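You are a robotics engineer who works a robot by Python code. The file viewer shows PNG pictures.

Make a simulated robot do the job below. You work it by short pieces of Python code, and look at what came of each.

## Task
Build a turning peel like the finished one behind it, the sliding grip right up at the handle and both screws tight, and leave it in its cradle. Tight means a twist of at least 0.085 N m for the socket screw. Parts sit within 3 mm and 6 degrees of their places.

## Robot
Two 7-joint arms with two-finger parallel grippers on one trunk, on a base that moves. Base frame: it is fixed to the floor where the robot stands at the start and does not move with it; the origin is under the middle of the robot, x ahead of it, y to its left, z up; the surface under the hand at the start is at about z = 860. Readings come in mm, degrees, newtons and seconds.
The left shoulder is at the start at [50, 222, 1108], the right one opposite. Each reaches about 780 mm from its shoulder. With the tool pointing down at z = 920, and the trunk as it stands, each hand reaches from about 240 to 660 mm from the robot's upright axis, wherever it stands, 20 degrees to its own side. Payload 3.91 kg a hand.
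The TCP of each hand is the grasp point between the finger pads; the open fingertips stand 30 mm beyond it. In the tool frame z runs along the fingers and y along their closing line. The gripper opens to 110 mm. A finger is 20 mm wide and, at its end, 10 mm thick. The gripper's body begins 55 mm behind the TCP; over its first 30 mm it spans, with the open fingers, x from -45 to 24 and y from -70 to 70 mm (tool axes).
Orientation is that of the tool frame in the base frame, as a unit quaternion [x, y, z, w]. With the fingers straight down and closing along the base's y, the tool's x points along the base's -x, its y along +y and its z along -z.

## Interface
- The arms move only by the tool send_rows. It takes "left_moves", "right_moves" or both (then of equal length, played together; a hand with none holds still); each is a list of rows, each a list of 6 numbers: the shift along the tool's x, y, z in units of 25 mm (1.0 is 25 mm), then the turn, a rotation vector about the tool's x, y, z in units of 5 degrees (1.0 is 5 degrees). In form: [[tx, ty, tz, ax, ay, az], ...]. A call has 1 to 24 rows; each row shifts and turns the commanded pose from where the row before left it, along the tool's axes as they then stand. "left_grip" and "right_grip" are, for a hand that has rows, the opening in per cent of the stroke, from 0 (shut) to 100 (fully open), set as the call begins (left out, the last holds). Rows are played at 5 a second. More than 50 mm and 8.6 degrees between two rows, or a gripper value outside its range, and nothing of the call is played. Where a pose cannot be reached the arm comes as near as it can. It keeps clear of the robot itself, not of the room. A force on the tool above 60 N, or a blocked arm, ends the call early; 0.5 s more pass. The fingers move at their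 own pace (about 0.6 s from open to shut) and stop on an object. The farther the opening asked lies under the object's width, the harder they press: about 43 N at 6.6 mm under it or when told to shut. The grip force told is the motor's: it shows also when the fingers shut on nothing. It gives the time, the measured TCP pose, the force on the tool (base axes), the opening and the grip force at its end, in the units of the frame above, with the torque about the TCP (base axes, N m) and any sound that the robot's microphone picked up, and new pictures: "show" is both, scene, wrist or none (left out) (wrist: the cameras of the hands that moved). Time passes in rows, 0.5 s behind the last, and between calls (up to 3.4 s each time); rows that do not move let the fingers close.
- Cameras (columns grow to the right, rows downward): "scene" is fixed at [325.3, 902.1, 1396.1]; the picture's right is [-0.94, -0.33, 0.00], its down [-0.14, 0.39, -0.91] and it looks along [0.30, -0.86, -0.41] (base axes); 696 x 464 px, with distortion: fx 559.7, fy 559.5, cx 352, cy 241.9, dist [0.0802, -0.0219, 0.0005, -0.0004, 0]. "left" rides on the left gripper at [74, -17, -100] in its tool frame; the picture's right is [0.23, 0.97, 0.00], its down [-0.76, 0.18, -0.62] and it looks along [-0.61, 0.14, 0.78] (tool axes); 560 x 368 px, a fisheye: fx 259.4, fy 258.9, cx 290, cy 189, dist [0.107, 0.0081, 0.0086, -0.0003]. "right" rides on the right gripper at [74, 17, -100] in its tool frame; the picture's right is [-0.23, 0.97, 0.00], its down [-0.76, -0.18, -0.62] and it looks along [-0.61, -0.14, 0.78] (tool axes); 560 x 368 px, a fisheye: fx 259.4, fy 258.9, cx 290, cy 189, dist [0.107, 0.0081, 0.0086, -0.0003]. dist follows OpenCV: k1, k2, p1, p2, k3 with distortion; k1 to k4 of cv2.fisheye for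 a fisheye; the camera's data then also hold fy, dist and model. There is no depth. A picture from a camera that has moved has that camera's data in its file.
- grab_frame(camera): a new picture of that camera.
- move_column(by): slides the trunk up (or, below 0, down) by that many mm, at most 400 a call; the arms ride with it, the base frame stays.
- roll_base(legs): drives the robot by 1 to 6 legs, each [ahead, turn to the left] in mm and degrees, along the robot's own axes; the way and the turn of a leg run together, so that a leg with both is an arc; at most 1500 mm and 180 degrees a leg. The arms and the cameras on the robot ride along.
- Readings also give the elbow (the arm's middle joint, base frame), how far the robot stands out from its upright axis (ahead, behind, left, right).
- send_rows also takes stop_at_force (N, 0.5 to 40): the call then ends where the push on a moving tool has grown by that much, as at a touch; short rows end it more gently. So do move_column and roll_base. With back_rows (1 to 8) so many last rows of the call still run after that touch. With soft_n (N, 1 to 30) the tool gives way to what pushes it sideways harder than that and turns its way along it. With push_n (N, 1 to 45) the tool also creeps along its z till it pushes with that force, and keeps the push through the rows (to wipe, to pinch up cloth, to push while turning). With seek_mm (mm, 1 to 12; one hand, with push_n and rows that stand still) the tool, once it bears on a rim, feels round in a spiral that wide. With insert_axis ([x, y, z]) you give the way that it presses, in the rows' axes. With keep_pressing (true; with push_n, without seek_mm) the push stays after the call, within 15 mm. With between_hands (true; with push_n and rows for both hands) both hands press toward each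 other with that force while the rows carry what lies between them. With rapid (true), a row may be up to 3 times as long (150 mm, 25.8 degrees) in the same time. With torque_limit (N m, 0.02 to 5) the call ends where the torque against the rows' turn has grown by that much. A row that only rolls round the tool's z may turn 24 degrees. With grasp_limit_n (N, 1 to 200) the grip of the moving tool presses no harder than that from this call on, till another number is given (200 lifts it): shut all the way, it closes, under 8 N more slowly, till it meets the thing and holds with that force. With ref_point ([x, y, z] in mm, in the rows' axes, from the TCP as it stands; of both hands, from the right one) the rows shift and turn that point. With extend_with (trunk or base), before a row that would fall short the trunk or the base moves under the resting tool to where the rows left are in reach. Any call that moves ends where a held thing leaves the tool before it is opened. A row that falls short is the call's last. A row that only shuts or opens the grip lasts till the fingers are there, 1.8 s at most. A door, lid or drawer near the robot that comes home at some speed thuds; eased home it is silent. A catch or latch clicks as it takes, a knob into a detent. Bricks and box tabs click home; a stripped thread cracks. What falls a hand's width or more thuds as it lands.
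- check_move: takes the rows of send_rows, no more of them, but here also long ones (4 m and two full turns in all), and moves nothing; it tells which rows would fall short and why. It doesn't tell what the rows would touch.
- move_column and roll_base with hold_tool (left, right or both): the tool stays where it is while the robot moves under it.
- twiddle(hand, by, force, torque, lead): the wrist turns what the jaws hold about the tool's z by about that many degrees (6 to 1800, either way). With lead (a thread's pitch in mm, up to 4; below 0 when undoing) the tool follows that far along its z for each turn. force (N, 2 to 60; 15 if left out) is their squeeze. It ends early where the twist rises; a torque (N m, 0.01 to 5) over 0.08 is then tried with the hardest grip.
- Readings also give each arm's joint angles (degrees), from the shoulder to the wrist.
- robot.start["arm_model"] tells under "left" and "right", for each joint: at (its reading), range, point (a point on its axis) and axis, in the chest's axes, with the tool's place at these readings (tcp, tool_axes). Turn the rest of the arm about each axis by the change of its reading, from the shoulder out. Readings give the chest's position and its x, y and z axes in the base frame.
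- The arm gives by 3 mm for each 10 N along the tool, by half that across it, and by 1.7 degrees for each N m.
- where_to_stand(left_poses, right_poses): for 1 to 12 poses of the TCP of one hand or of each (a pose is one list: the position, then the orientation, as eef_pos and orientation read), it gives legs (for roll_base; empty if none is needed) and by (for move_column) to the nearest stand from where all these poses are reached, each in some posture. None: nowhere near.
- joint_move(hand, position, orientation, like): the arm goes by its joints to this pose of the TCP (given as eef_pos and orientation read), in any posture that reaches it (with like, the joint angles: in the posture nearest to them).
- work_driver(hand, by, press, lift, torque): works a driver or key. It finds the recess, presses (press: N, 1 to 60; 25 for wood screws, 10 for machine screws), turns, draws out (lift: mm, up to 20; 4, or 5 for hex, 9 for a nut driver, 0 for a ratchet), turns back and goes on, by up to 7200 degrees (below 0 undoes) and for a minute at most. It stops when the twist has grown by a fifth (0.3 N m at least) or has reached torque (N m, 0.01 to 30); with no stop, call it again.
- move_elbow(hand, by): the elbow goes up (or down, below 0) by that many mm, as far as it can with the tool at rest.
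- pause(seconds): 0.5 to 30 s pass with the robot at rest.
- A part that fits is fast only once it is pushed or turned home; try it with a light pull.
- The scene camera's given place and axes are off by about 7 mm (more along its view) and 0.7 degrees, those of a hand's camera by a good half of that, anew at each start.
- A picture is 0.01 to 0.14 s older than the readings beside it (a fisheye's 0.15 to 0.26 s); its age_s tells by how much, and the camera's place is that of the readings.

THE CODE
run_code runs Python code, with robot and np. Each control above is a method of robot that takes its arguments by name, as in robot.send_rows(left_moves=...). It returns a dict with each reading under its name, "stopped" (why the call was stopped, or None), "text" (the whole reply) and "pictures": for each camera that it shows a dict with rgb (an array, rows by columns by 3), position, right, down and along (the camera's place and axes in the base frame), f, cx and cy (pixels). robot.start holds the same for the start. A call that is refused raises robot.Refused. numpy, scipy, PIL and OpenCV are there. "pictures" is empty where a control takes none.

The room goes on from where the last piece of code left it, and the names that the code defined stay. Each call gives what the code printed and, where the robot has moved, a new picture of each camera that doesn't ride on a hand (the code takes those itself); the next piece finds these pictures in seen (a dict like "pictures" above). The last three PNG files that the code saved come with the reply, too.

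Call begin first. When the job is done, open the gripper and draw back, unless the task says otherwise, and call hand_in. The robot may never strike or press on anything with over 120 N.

Request:
begin()

```text
The code runs in /workdir/runs/start0.
time_s: 0.0
left_eef_pos: [330.4, 229.8, 1168.3]
left_orientation: [0.0, 1.0, 0.0, 0.0]
left_force: [0.2, 0.3, -0.2]
left_ft_torque: [0.02, -0.01, -0.01]
left_grip_width: 109.9
left_grip_force: 0.0
left_joint angles: [-14.3, 135.3, 45.4, 108.0, 139.0, -94.9, 44.5]
left_elbow: [117.6, 421.6, 1319.1]
right_eef_pos: [395.4, -81.8, 1164.5]
right_orientation: [0.001, 1.0, 0.0, 0.0]
right_force: [-0.6, 0.5, -0.2]
right_ft_torque: [0.0, 0.0, -0.02]
right_grip_width: 109.7
right_grip_force: 0.0
right_joint angles: [113.4, 23.4, -73.2, 88.6, -67.0, 115.2, -106.3]
right_elbow: [308.2, -320.7, 1224.6]
trunk travel left (down, up): [-350.0, 132.0]
robot x, y, heading: [-3.2, 1.5, 0.1]
stands out: [440.0, 293.0, 496.0, 391.0]
chest position: [-0.3, -0.2, 1108.3]
chest axes: [[1.0, 0.0, 0.0], [0.0, 1.0, 0.0], [0.0, 0.0, 1.0]]
at 0 s; pictures: scene
```

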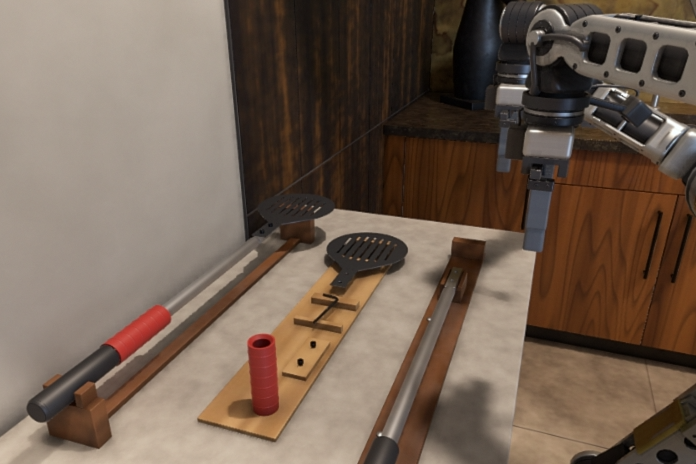

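```python
from PIL import Image
import cv2, json
print(robot.start.keys())
print(json.dumps(robot.start['arm_model'],default=str))
for c in ['scene','left','right']:
    r=robot.grab_frame(camera=c)
    p=r['pictures'][c]
    print(c,{k:v for k,v in p.items() if k!='rgb'})
    im=Image.fromarray(p['rgb']); im=im.resize((im.width*2,im.height*2),Image.LANCZOS); im.save(c+'.png')
print(r['text'])
```

```text
dict_keys(['stopped', 'text', 'time_s', 'left_eef_pos', 'left_orientation', 'left_force', 'left_ft_torque', 'left_grip_width', 'left_grip_force', 'left_joint angles', 'left_elbow', 'right_eef_pos', 'right_orientation', 'right_force', 'right_ft_torque', 'right_grip_width', 'right_grip_force', 'right_joint angles', 'right_elbow', 'trunk travel left (down, up)', 'robot x, y, heading', 'stands out', 'chest position', 'chest axes', 'pictures', 'arm_model'])
{"left": {"at": [-14.26, 135.32, 45.4, 107.99, 139.0, -94.86, 44.52], "range": [[-66.0, 170.0], [-23.0, 147.0], [-147.0, 147.0], [2.0, 144.0], [-164.0, 164.0], [-115.0, 115.0], [-172.0, 172.0]], "point": [[50.0, 157.8, 0.0], [50.0, 222.2, 0.0], [65.6, 285.0, 61.5], [118.2, 421.4, 211.3], [192.0, 367.2, 234.1], [331.1, 230.4, 250.6], [331.1, 230.4, 195.6]], "axis": [[0.0, -1.0, 0.0], [0.9692, 0.0, -0.2464], [-0.1752, -0.7032, -0.6891], [0.5685, 0.4992, -0.6539], [-0.7105, 0.6987, -0.0843], [-0.7012, -0.713, 0.0003], [0.0005, -0.0002, 1.0]], "slides": [false, false, false, false, false, false, false], "tcp": [331.0, 230.4, 60.6], "tool_axes": [[-1.0, 0.0001, 0.0005], [0.0001, 1.0, 0.0002], [-0.0005, 0.0002, -1.0]]}, "right": {"at": [113.4, 23.37, -73.18, 88.58, -66.96, 115.16, -106.3], "range": [[-66.0, 170.0], [-23.0, 147.0], [-147.0, 147.0], [2.0, 144.0], [-164.0, 164.0], [-115.0, 115.0], [-172.0, 172.0]], "point": [[50.0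, -157.8, 0.0], [50.0, -222.2, 0.0], [125.2, -257.7, 32.6], [305.4, -322.7, 116.8], [345.5, -251.0, 163.1], [395.4, -80.9, 246.4], [395.4, -80.9, 191.4]], "axis": [[0.0, -1.0, 0.0], [0.3972, 0.0, -0.9177], [0.8424, -0.3967, 0.3646], [-0.4856, -0.2657, 0.8329], [0.2543, 0.8686, 0.4254], [-0.9597, 0.281, 0.0], [0.0, 0.0002, -1.0]], "slides": [false, false, false, false, false, false, false], "tcp": [395.4, -80.9, 56.4], "tool_axes": [[-1.0, 0.0003, 0.0], [0.0003, 1.0, 0.0002], [0.0, 0.0002, -1.0]]}}
scene {'position': array([ 325.3,  902.1, 1396.1]), 'right': array([-0.9433, -0.3321,  0.    ]), 'down': array([-0.1362,  0.387 , -0.9119]), 'along': array([ 0.3028, -0.8602, -0.4103]), 'f': 559.7, 'cx': 352.0, 'cy': 241.9, 'fy': 559.5, 'dist': array([ 0.0802, -0.0219,  0.0005, -0.0004,  0.    ]), 'model': 'radial', 'age_s': 0.107}
left {'position': array([ 257.1,  212.9, 1268.7]), 'right': array([-0.226 ,  0.9742, -0.0012]), 'down': array([0.7616, 0.1775, 0.6233]), 'along': array([ 0.6074,  0.1398, -0.782 ]), 'f': 259.4, 'cx': 290.0, 'cy': 189.0, 'fy': 258.9, 'dist': array([ 0.107 ,  0.0081,  0.0086, -0.0003]), 'model': 'fisheye', 'age_s': 0.21}
right {'position': array([ 322.9,  -64.6, 1264.6]), 'right': array([0.2267, 0.974 , 0.    ]), 'down': array([ 0.7617, -0.1774,  0.6232]), 'along': array([ 0.6069, -0.1412, -0.7821]), 'f': 259.4, 'cx': 290.0, 'cy': 189.0, 'fy': 258.9, 'dist': array([ 0.107 ,  0.0081,  0.0086, -0.0003]), 'model': 'fisheye', 'age_s': 0.204}
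taken
at 0 s; pictures: scene.png, left.png, right.png
```

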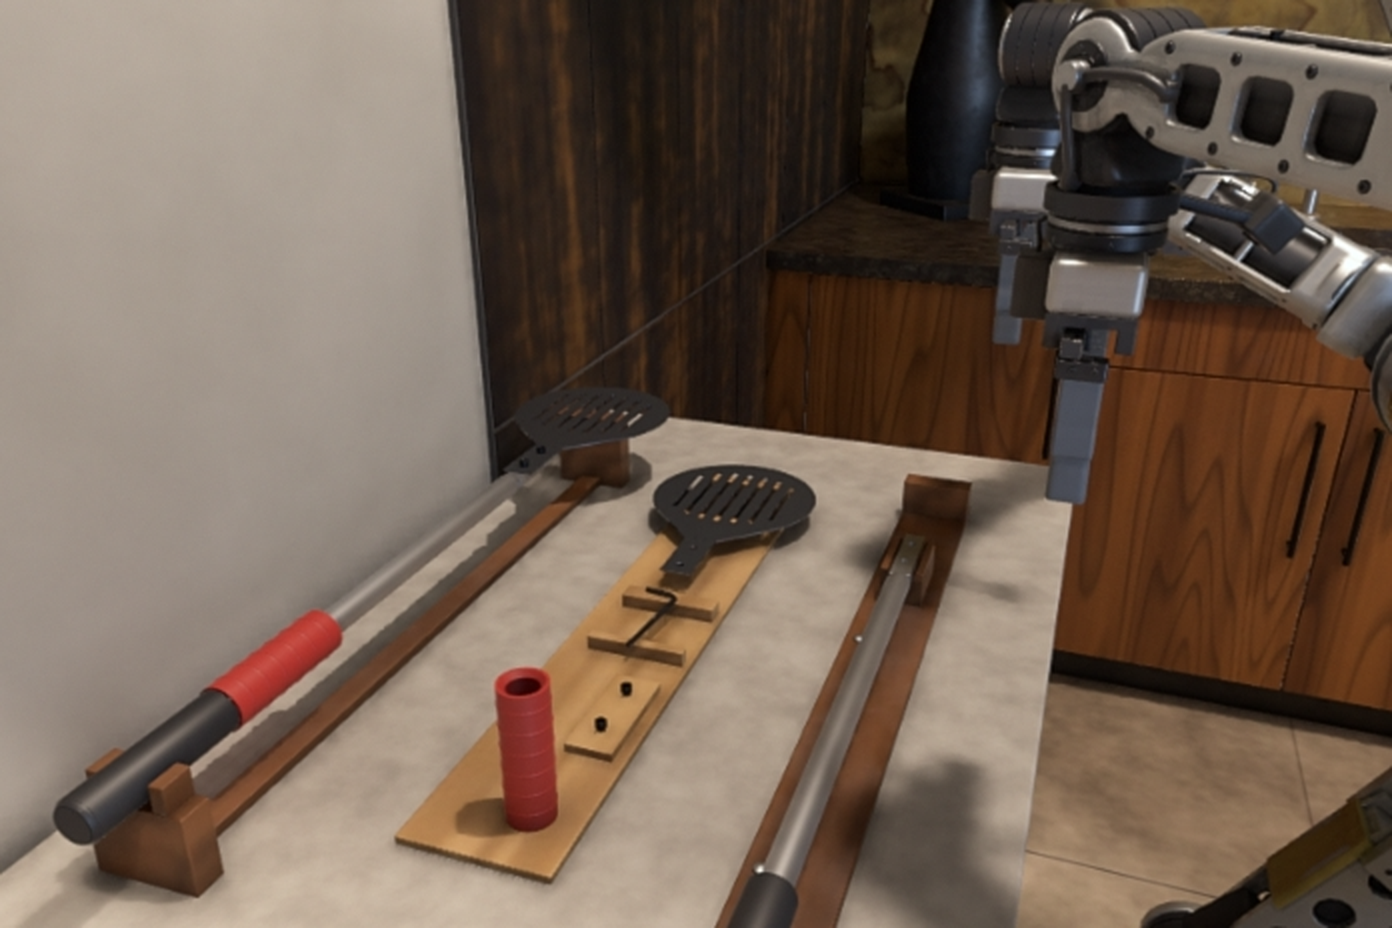

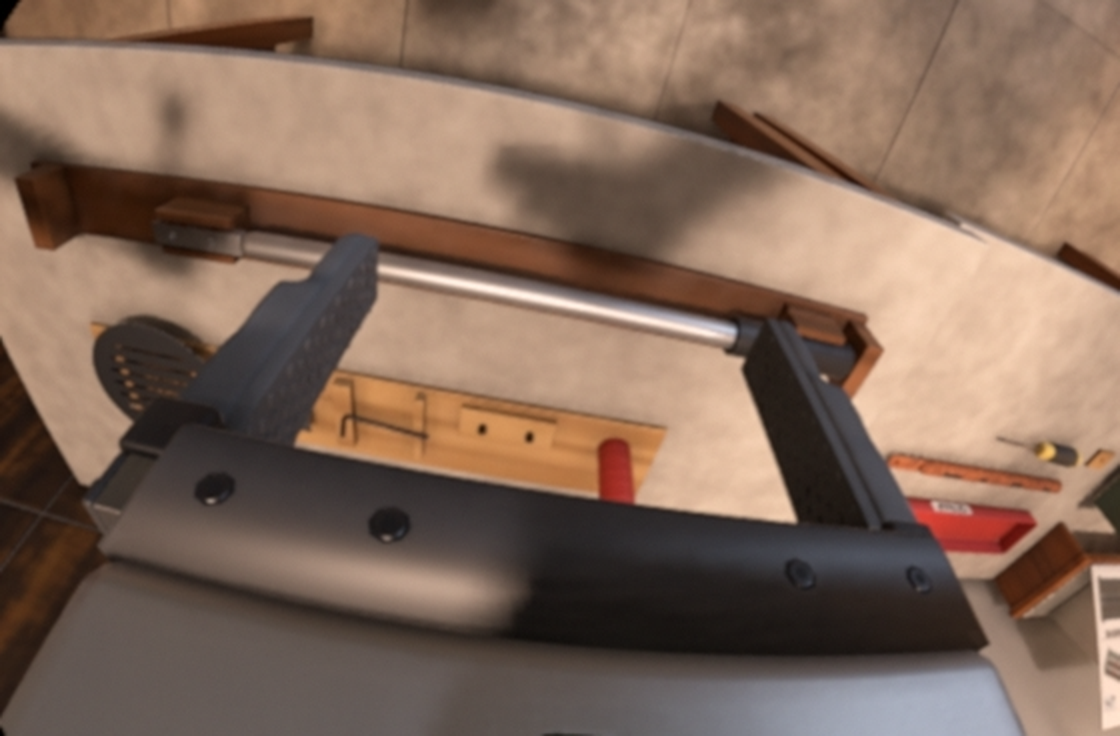

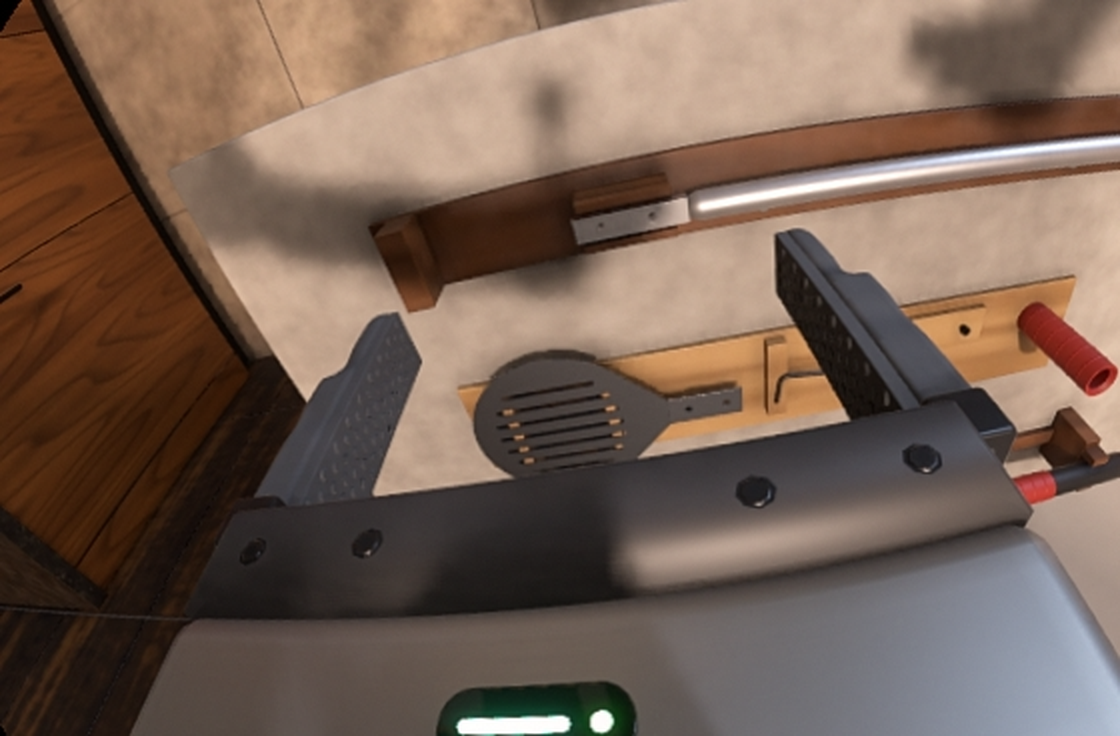

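```python
from scipy.spatial.transform import Rotation as Rot
from scipy.optimize import least_squares
np.set_printoptions(precision=2,suppress=True,linewidth=160)
ST={'last':robot.start}
def upd(r):
    if 'left_eef_pos' in r: ST['last']=r
    return r
def pose(h):
    r=ST['last']; return np.array(r[h+'_eef_pos'],float), Rot.from_quat(r[h+'_orientation']).as_matrix()
def camR(p): return np.stack([p['right'],p['down'],p['along']],1)
def Kof(p): return np.array([[p['f'],0,p['cx']],[0,p['fy'],p['cy']],[0,0,1.]])
def proj(p,X):
    X=np.atleast_2d(np.array(X,float)); Y=(X-p['position'])@camR(p)
    d=np.array(p['dist'],float)
    if p['model']=='fisheye':
        r=np.hypot(Y[:,0],Y[:,1])+1e-12; th=np.arctan2(r,Y[:,2]); td=th*(1+d[0]*th**2+d[1]*th**4+d[2]*th**6+d[3]*th**8)
        return np.stack([p['f']*td*Y[:,0]/r+p['cx'],p['fy']*td*Y[:,1]/r+p['cy']],1)
    x=Y[:,0]/Y[:,2];y=Y[:,1]/Y[:,2];r2=x*x+y*y;k=1+d[0]*r2+d[1]*r2**2+d[4]*r2**3
    xd=x*k+2*d[2]*x*y+d[3]*(r2+2*x*x); yd=y*k+d[2]*(r2+2*y*y)+2*d[3]*x*y
    return np.stack([p['f']*xd+p['cx'],p['fy']*yd+p['cy']],1)
def ray(p,uv):
    d=np.array(p['dist'],float)
    if p['model']=='fisheye':
        x=(uv[0]-p['cx'])/p['f'];y=(uv[1]-p['cy'])/p['fy'];td=np.hypot(x,y)+1e-12;th=td
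        for i in range(30): th=th-(th*(1+d[0]*th**2+d[1]*th**4+d[2]*th**6+d[3]*th**8)-td)/(1+3*d[0]*th**2+5*d[1]*th**4+7*d[2]*th**6+9*d[3]*th**8)
        v=np.array([np.sin(th)*x/td,np.sin(th)*y/td,np.cos(th)])
    else:
        q=cv2.undistortPoints(np.array([[uv]],float),Kof(p),d)[0,0]; v=np.array([q[0],q[1],1.])
    v=camR(p)@v; return v/np.linalg.norm(v)
def onz(p,uv,z):
    v=ray(p,uv); return p['position']+v*(z-p['position'][2])/v[2]
def tri(obs):
    A=np.zeros((3,3));b=np.zeros(3)
    for p,uv in obs:
        v=ray(p,uv);M=np.eye(3)-np.outer(v,v);A+=M;b+=M@p['position']
    X=np.linalg.solve(A,b)
    return X,[ (proj(p,X)[0]-np.array(uv)).round(1).tolist() for p,uv in obs]
P={}
def grab(c,name=None,s=2):
    p=robot.grab_frame(camera=c)['pictures'][c]
    if c!='scene': p['tcp'],p['R']=pose(c)
    p['cam']=c
    if name:
        P[name]=p
        if s:
            im=Image.fromarray(p['rgb']); im.resize((int(im.width*s),int(im.height*s)),Image.LANCZOS).save(name+'.png')
    return p
def crop(p,box,s,fn,grid=10,gamma=1.0,pts=None):
    x0,y0,x1,y1=box
    a=p['rgb'][y0:y1,x0:x1]
    a=(255*(a/255.)**gamma).astype(np.uint8)
    a=cv2.resize(a,None,fx=s,fy=s,interpolation=cv2.INTER_CUBIC)
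    if grid:
        for x in range((x0+grid-1)//grid*grid,x1,grid):
            u=int((x-x0+.5)*s); cv2.line(a,(u,0),(u,6),(0,255,255),1)
            if x%(2*grid)==0: cv2.putText(a,str(x),(u-12,18),0,0.4,(0,255,255),1)
        for y in range((y0+grid-1)//grid*grid,y1,grid):
            v=int((y-y0+.5)*s); cv2.line(a,(0,v),(6,v),(0,255,255),1)
            if y%(2*grid)==0: cv2.putText(a,str(y),(8,v+4),0,0.4,(0,255,255),1)
    if pts is not None:
        for q in pts: cv2.drawMarker(a,(int((q[0]-x0+.5)*s),int((q[1]-y0+.5)*s)),(0,255,0),cv2.MARKER_CROSS,9,1)
    Image.fromarray(a).save(fn)
s0=grab('scene','s0',0); l0=grab('left','l0',0); r0=grab('right','r0',0)
crop(s0,(230,180,500,340),5,'a.png',gamma=0.7)
crop(s0,(180,290,460,464),5,'b.png',gamma=0.7)
crop(s0,(10,270,230,464),5,'c.png',gamma=0.7)
```

```text
at 0 s; pictures: a.png, b.png, c.png
```

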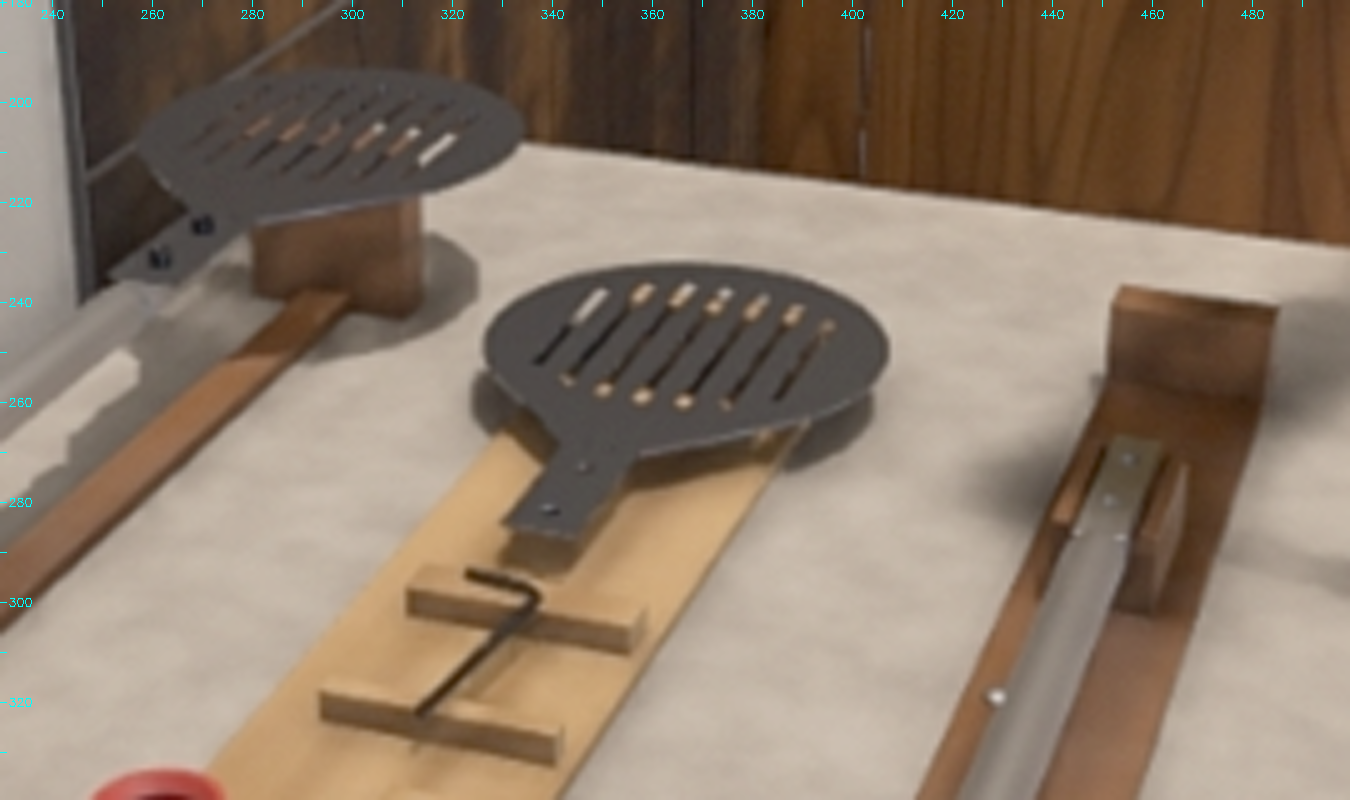

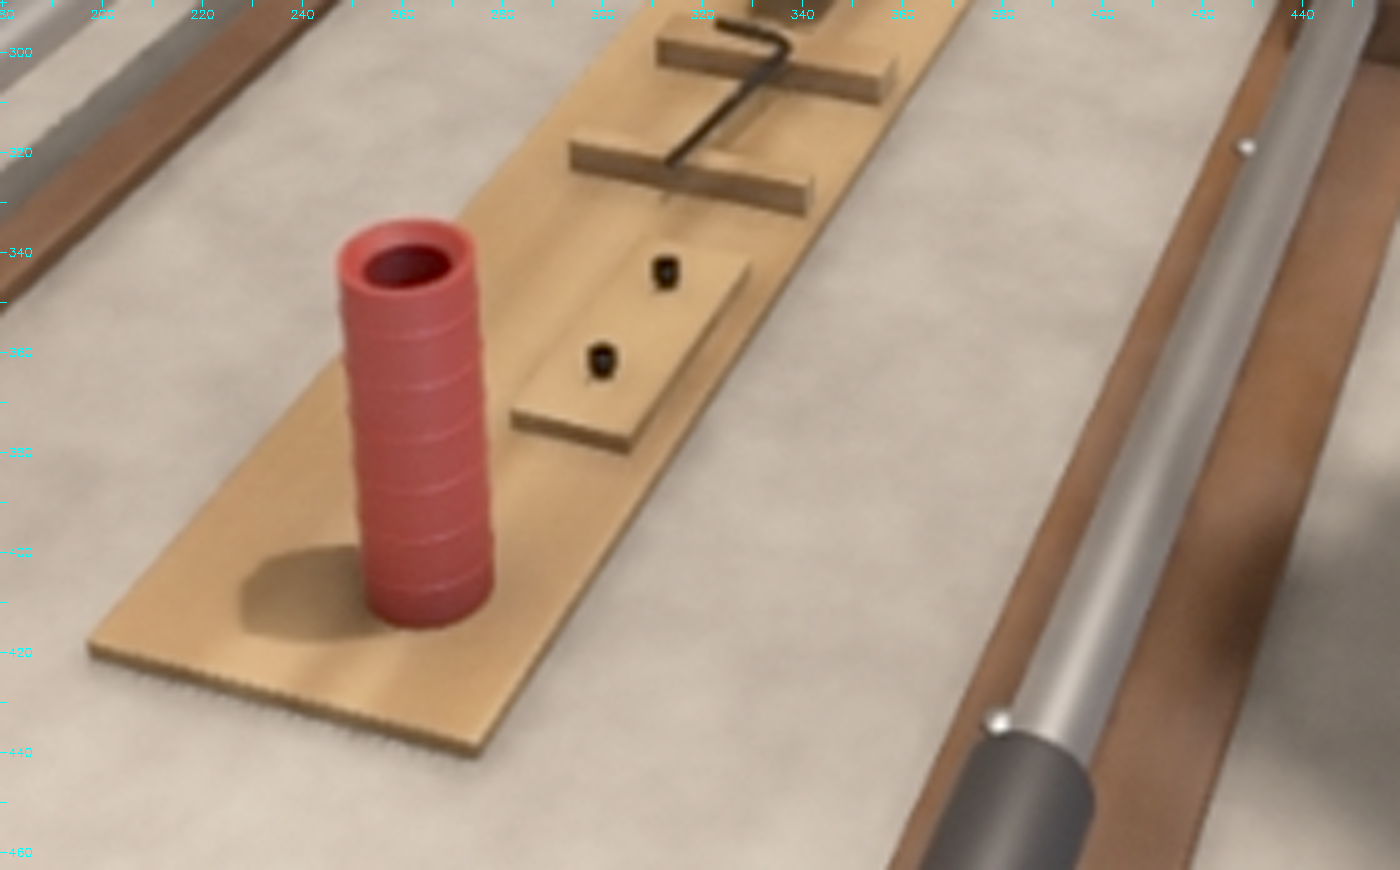

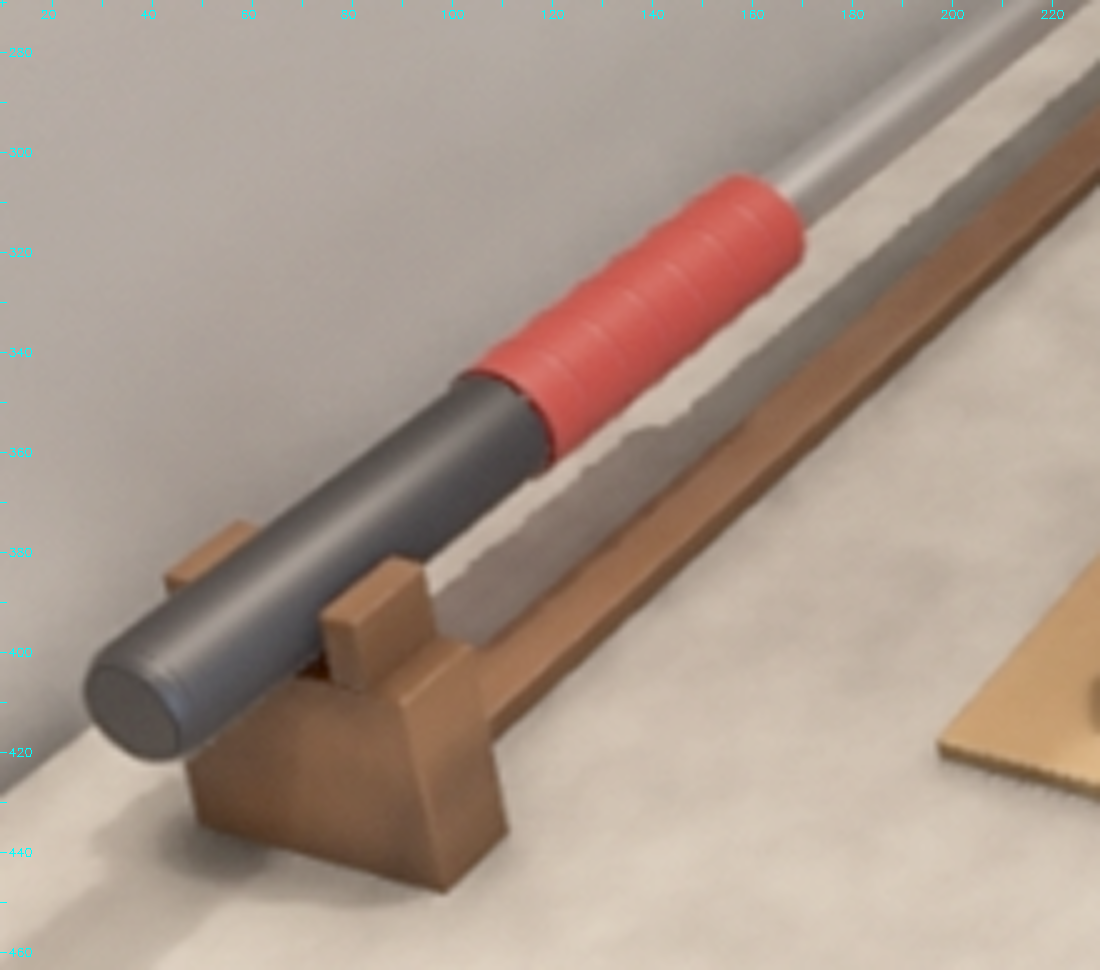

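```python
print('grip top',tri([(s0,(261,341)),(r0,(550,189))]))
print('hole near blade',tri([(s0,(346,273)),(r0,(344,204))]))
print('hole far blade',tri([(s0,(339,281.5)),(r0,(362,201))]))
print('shaft hole1',tri([(s0,(455,271)),(r0,(300,112.5))]))
print('shaft hole2',tri([(s0,(451.3,279.5)),(r0,(326,107.5))]))
print('screw',tri([(s0,(300,361)),(r0,(482,164.5)),(l0,(264.5,218.5))]))
print('screw2',tri([(s0,(312.5,343.5)),(l0,(241,214.5))]))
print('handle start',tri([(s0,(386,442)),(l0,(365,167))]))
for uv in [(197,421),(275,441),(98,448),(50,434),(535,235),(515,430),(305,208)]: print(uv,onz(s0,uv,860))
crop(l0,(330,120,560,330),6,'a.png',gamma=0.7)
crop(l0,(0,60,230,230),6,'b.png',gamma=0.7)
crop(r0,(170,60,420,250),5,'c.png',gamma=0.7)
```

```text
grip top (array([651.97, 348.75, 971.93]), [[-2.4, -2.9], [-0.3, -2.8]])
hole near blade (array([672.89, -36.89, 882.36]), [[-2.0, -2.3], [-0.2, -3.2]])
hole far blade (array([674.35,  -0.61, 881.25]), [[-2.1, -2.4], [-0.2, -3.2]])
shaft hole1 (array([463.73, -82.88, 897.85]), [[-2.2, -1.2], [-0.4, -3.2]])
shaft hole2 (array([463.95, -43.91, 898.64]), [[-2.2, -1.3], [-0.4, -3.2]])
screw (array([644.29, 251.17, 878.29]), [[-2.8, -4.7], [-1.1, -1.5], [2.0, -2.0]])
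screw2 (array([645.24, 199.01, 874.53]), [[-2.4, -3.6], [1.2, -3.0]])
handle start (array([463.24, 395.24, 898.29]), [[-2.4, -2.0], [0.8, -1.9]])
(197, 421) [722.62 405.   860.  ]
(275, 441) [606.26 404.25 860.  ]
(98, 448) [813.13 485.12 860.  ]
(50, 434) [889.57 484.28 860.  ]
(535, 235) [ 323.21 -404.51  860.  ]
(515, 430) [315.43 279.45 860.  ]
(305, 208) [ 914.38 -389.9   860.  ]
at 0 s; pictures: a.png, b.png, c.png
```

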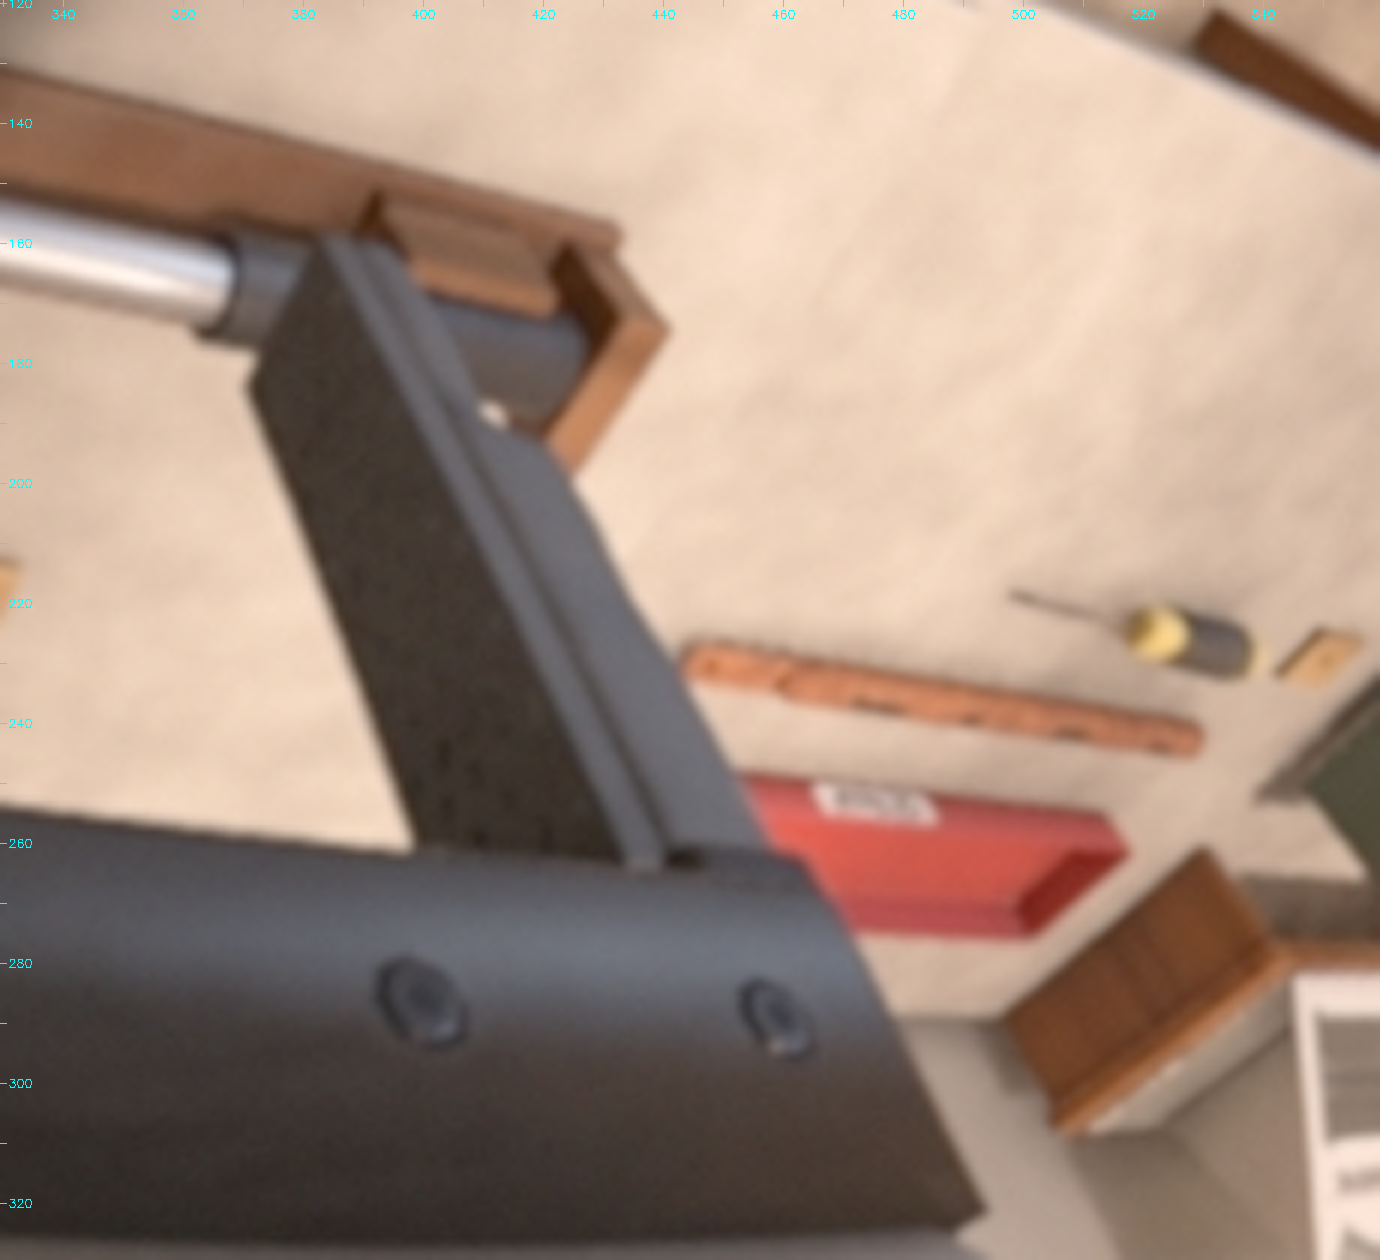

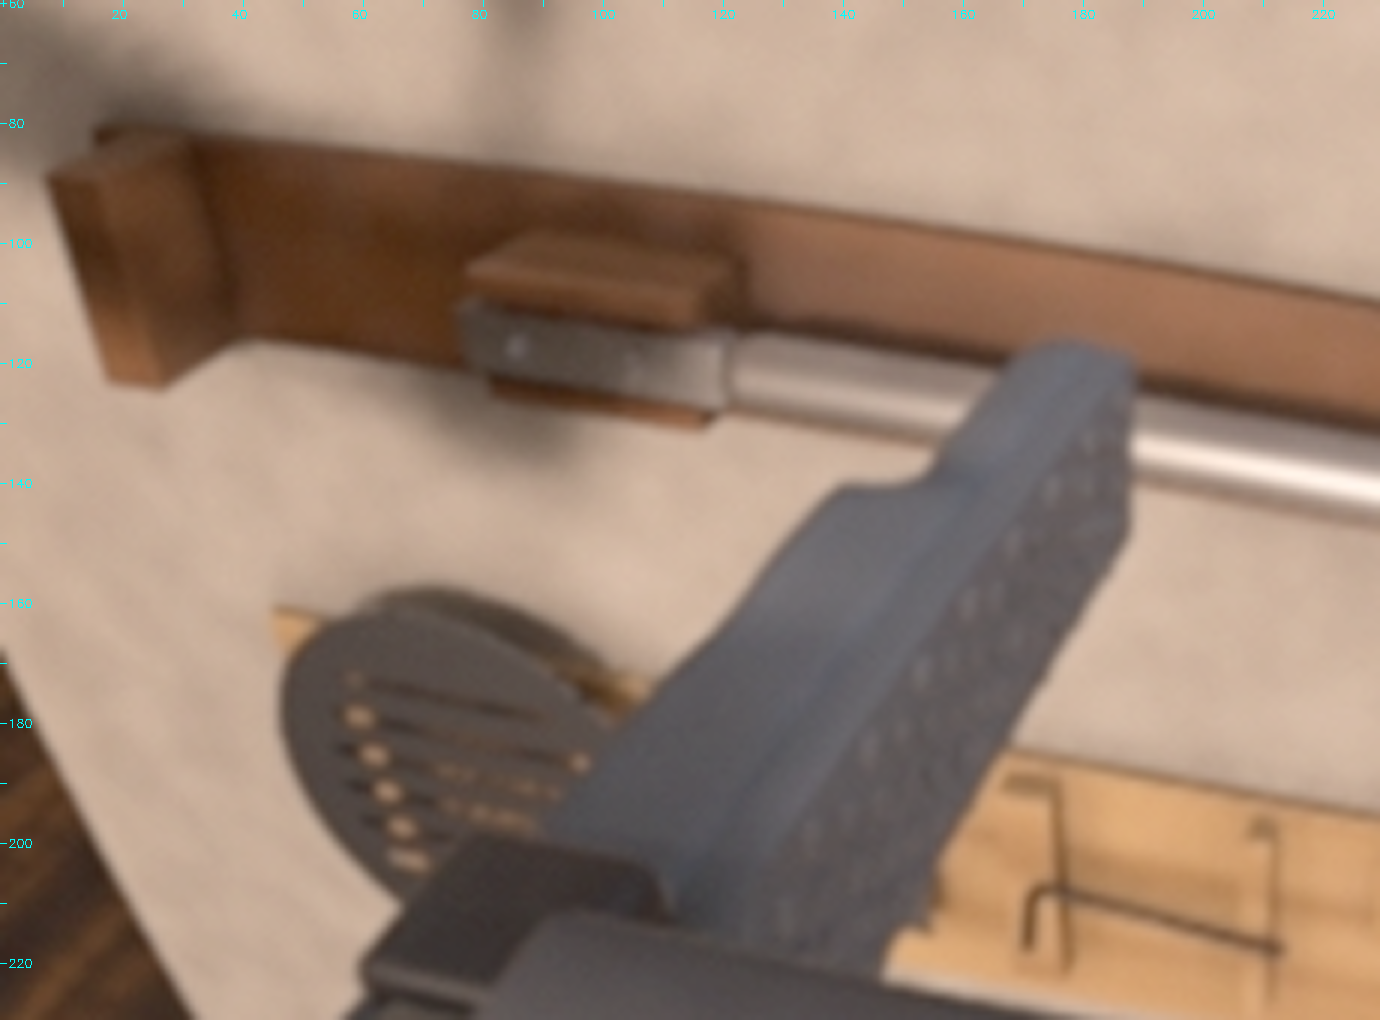

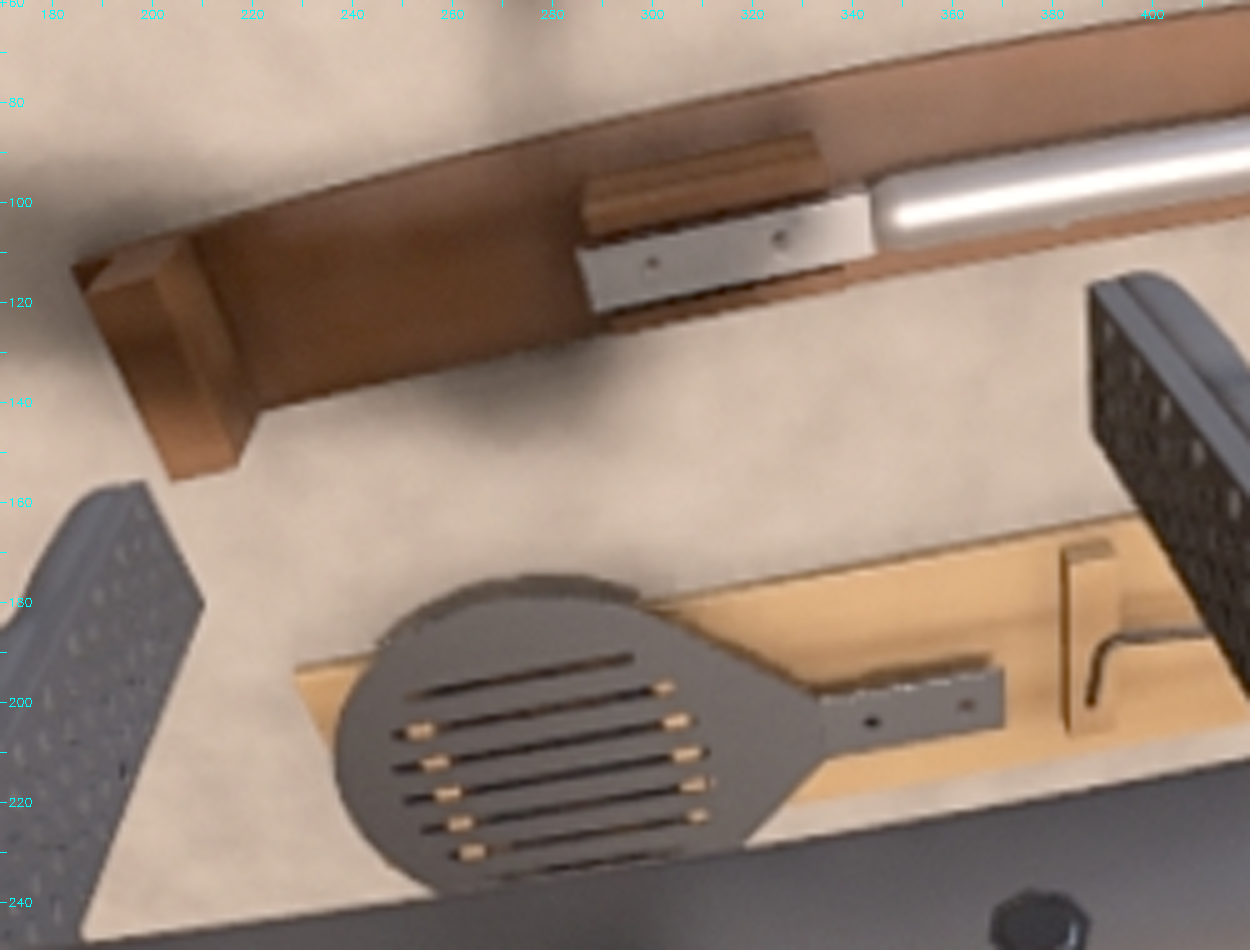

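```python
R0=np.diag([-1.,1,-1])
def Rx(a): return Rot.from_euler('x',a,degrees=True).as_matrix()
def Ry(a): return Rot.from_euler('y',a,degrees=True).as_matrix()
def Rz(a): return Rot.from_euler('z',a,degrees=True).as_matrix()
def Rd(yaw=0,pitch=0): return Rz(yaw)@Ry(-pitch)@R0   # pitch>0: fingers lean ahead (away from the camera side)
def quat(R): return Rot.from_matrix(R).as_quat().tolist()
def nrows(p0,Ra,p1,Rb,step,ast):
    ang=np.degrees(np.linalg.norm(Rot.from_matrix(Ra.T@Rb).as_rotvec()))
    return max(1,int(np.ceil(np.linalg.norm(p1-p0)/step-1e-6)),int(np.ceil(ang/ast-1e-6)))
def mkrows(p0,Ra,p1,Rb,n):
    rv=Rot.from_matrix(Ra.T@Rb).as_rotvec()/n; dp=(p1-p0)/n; rows=[];R=Ra.copy()
    for i in range(n):
        rows.append(list(R.T@dp/25)+list(np.degrees(rv)/5)); R=R@Rot.from_rotvec(rv).as_matrix()
    return [[float(x) for x in r] for r in rows]
def brief(r,hs=('left','right')):
    for h in hs:
        R=Rot.from_quat(r[h+'_orientation']).as_matrix()
        print(h[0].upper(),'p',r[h+'_eef_pos'],'z',R[:,2].round(3).tolist(),'y',R[:,1].round(3).tolist(),'F',r[h+'_force'],'T',r[h+'_ft_torque'],'w',r[h+'_grip_width'],'gf',r[h+'_grip_force'],'q',r[h+'_joint angles'])
    keys=('time_s','left_','right_','trunk travel','robot x','stands out','chest')
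    ex=[l for l in r['text'].split('\n') if not l.startswith(keys)]
    print('  stopped:',r['stopped'],'|',' / '.join(ex))
def send(**k):
    return upd(robot.send_rows(**k))
def goto(h,p=None,R=None,step=30,ast=7,grip=None,v=True,**k):
    p0,Ra=pose(h); p=p0 if p is None else np.array(p,float); R=Ra if R is None else R
    rows=mkrows(p0,Ra,p,R,nrows(p0,Ra,p,R,step,ast))
    for i in range(0,len(rows),24):
        a={h+'_moves':rows[i:i+24]}
        if grip is not None: a[h+'_grip']=grip
        r=send(**a,**k)
        if r['stopped']: break
    if v or r['stopped']: brief(r,(h,))
    return r
def chk(h,p,R):
    p0,Ra=pose(h); p=np.array(p,float)
    r=robot.check_move(**{h+'_moves':mkrows(p0,Ra,p,R,min(24,nrows(p0,Ra,p,R,40,8)))})
    print(r['text']); return r
def gripto(h,w,n=3,**k):
    r=send(**{h+'_moves':[[0]*6]*n,h+'_grip':float(np.clip(w/1.1,0,100))},**k); brief(r,(h,)); return r
chk('right',[440,-40,1000],Rd(0))
chk('left',[645,225,900],Rd(0))
chk('right',[673,-40,900],Rd(0))
print(robot.where_to_stand(left_poses=[[645,225,900]+quat(Rd(0)),[464,-80,930]+quat(Rd(0))],right_poses=[[673,-40,900]+quat(Rd(0)),[464,-80,930]+quat(Rd(0))])['text'])
r=goto('right',[440,-40,1000],Rd(0)); print(r['text'])
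grab('right','r1',2.5);
```

```text
every row is in reach
left hand would fall short: row 8, 9, 10, 11 (row 8: joint 1, 2 at its end (1 is at the shoulder); short by 24.0 mm and 0.0 degrees; no clear posture reaches the last pose from here; it does with the base 100.0 mm ahead and 0.0 to the left; it does with the tool turned by [21.0, -21.0, 0.0] degrees about the base axes; with extend_with the robot looks for a place from which the rows are in reach)
right hand would fall short: row 8, 9, 10 (row 8: the arm is stretched; short by 10.0 mm and 0.0 degrees; no clear posture reaches the last pose from here; it does with the base 200.0 mm ahead and 0.0 to the left; with extend_with the robot looks for a place from which the rows are in reach)
legs: [[0.0, 26.6], [167.7, 0.0], [0.0, -26.6]]
by: 0.0
R p [440.0, -39.6, 1001.9] z [0.0, 0.0, -1.0] y [0.002, 1.0, 0.0] F [-0.3, 0.2, 0.1] T [-0.02, -0.01, -0.05] w 109.7 gf 0.1 q [104.7, 20.0, -93.5, 91.1, -76.1, 91.3, -109.2]
  stopped: None | right joints allow a turn about the tool's z of: [310.0, -60.0]
time_s: 1.7
left_eef_pos: [330.3, 229.9, 1168.4]
left_orientation: [0.0, 1.0, 0.0, 0.0]
left_force: [-0.1, 0.2, -0.2]
left_ft_torque: [-0.01, 0.02, -0.02]
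left_grip_width: 109.9
left_grip_force: 0.0
left_joint angles: [-14.3, 135.3, 45.4, 108.1, 138.9, -94.7, 44.6]
left_elbow: [117.1, 420.8, 1319.2]
right_eef_pos: [440.0, -39.6, 1001.9]
right_orientation: [0.001, 1.0, 0.0, 0.0]
right_force: [-0.3, 0.2, 0.1]
right_ft_torque: [-0.02, -0.01, -0.05]
right_grip_width: 109.7
right_grip_force: 0.1
right_joint angles: [104.7, 20.0, -93.5, 91.1, -76.1, 91.3, -109.2]
right_elbow: [329.0, -307.2, 1180.7]
right joints allow a turn about the tool's z of: [310.0, -60.0]
trunk travel left (down, up): [-350.0, 132.0]
robot x, y, heading: [-3.2, 1.5, 0.1]
stands out: [485.0, 293.0, 496.0, 364.0]
chest position: [-0.2, -0.5, 1109.8]
chest axes: [[1.0, 0.0, 0.0001], [0.0, 1.0, 0.0], [-0.0001, 0.0, 1.0]]
at 2 s; pictures: scene, r1.png
```

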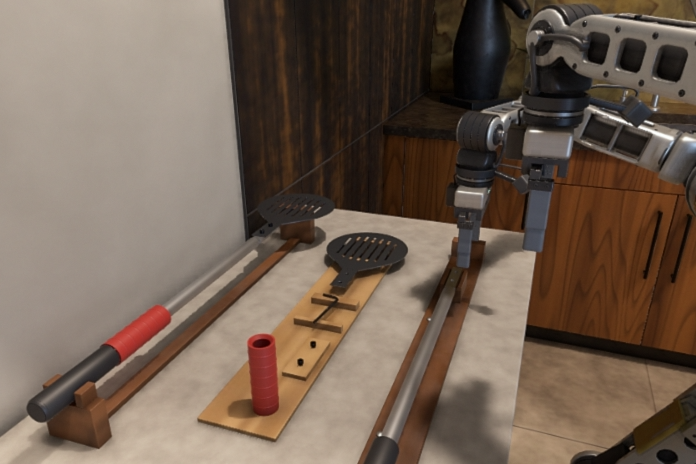

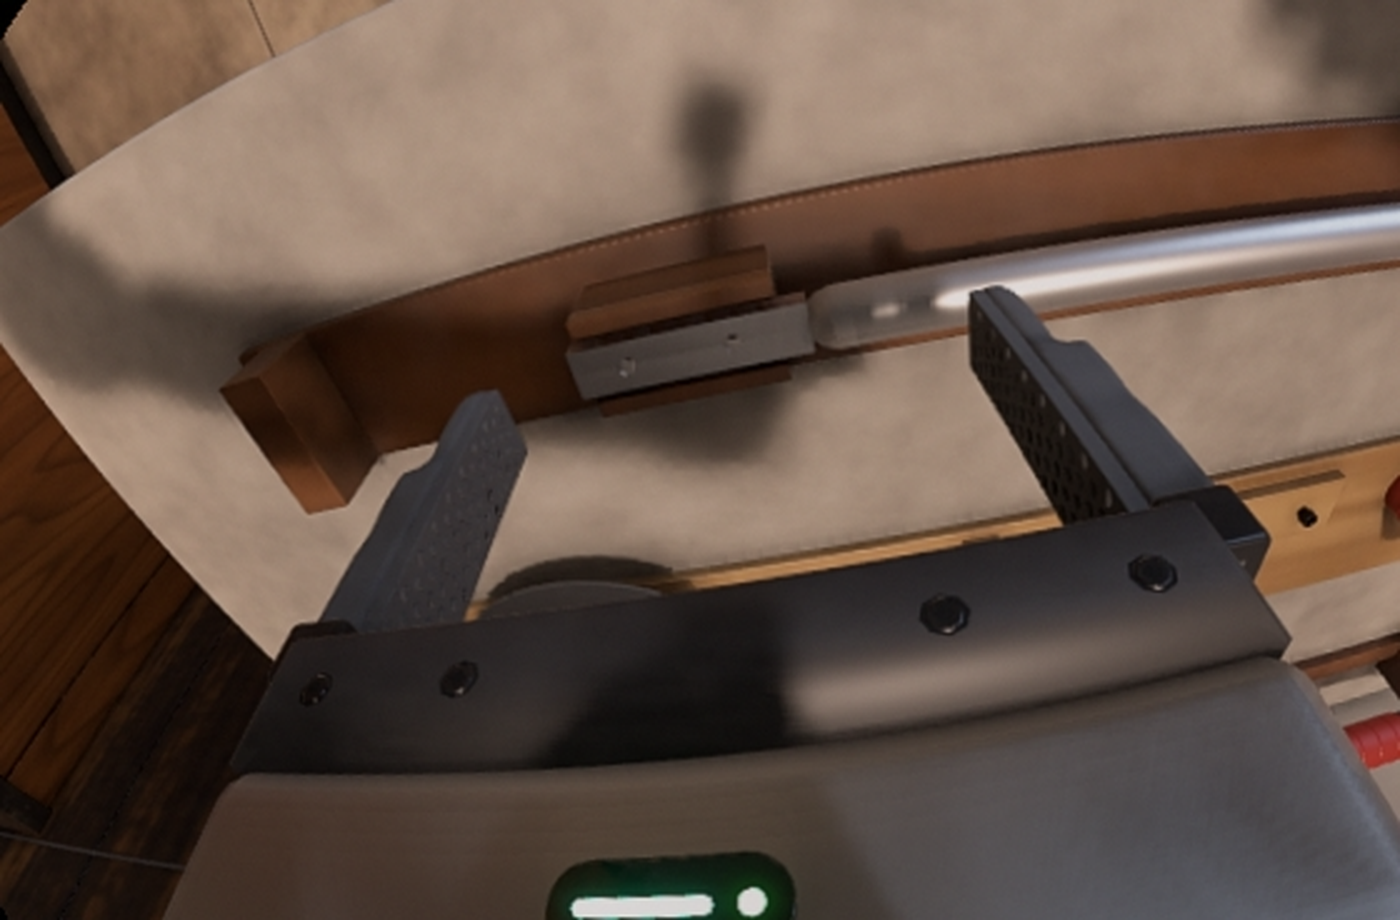

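```python
goto('right',[464,-30,990],Rd(-45)); grab('right','r2',0)
goto('right',[464,0,990],Rd(-90)); grab('right','r3',2.5)
goto('right',[480,0,990],Rd(-135)); grab('right','r4',2.5)
goto('right',[490,0,980],Rd(-180)); grab('right','r5',2.5);
```

```text
R p [462.3, -28.7, 987.3] z [0.0, 0.0, -1.0] y [0.706, 0.708, 0.0] F [0.8, -0.1, 0.0] T [0.01, 0.02, -0.01] w 109.7 gf 0.0 q [105.9, 16.1, -98.3, 84.1, -74.4, 87.9, -68.5]
  stopped: None | right joints allow a turn about the tool's z of: [260.0, -100.0]
R p [466.1, -0.7, 991.2] z [-0.004, -0.001, -1.0] y [1.0, 0.003, -0.004] F [-0.5, 0.2, 0.1] T [0.0, -0.03, 0.02] w 109.7 gf 0.0 q [107.7, 10.3, -101.3, 79.1, -71.1, 85.9, -23.8]
  stopped: None | right joints allow a turn about the tool's z of: [220.0, -150.0]
R p [479.9, 0.7, 990.9] z [0.004, -0.0, -1.0] y [0.704, -0.71, 0.003] F [-0.5, 0.3, -0.5] T [-0.01, 0.01, 0.0] w 109.7 gf 0.0 q [109.3, 8.6, -104.6, 75.3, -68.7, 84.0, 18.4]
  stopped: None | right joints allow a turn about the tool's z of: [170.0, -190.0]
R p [489.5, -0.5, 978.5] z [0.002, -0.002, -1.0] y [0.002, -1.0, 0.002] F [-0.6, 0.0, 0.9] T [0.01, 0.01, -0.01] w 109.7 gf 0.0 q [111.3, 6.5, -110.7, 72.5, -64.3, 80.3, 59.9]
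  stopped: None | right joints allow a turn about the tool's z of: [130.0, -230.0]
at 9 s; pictures: scene, r3.png, r4.png, r5.png
```

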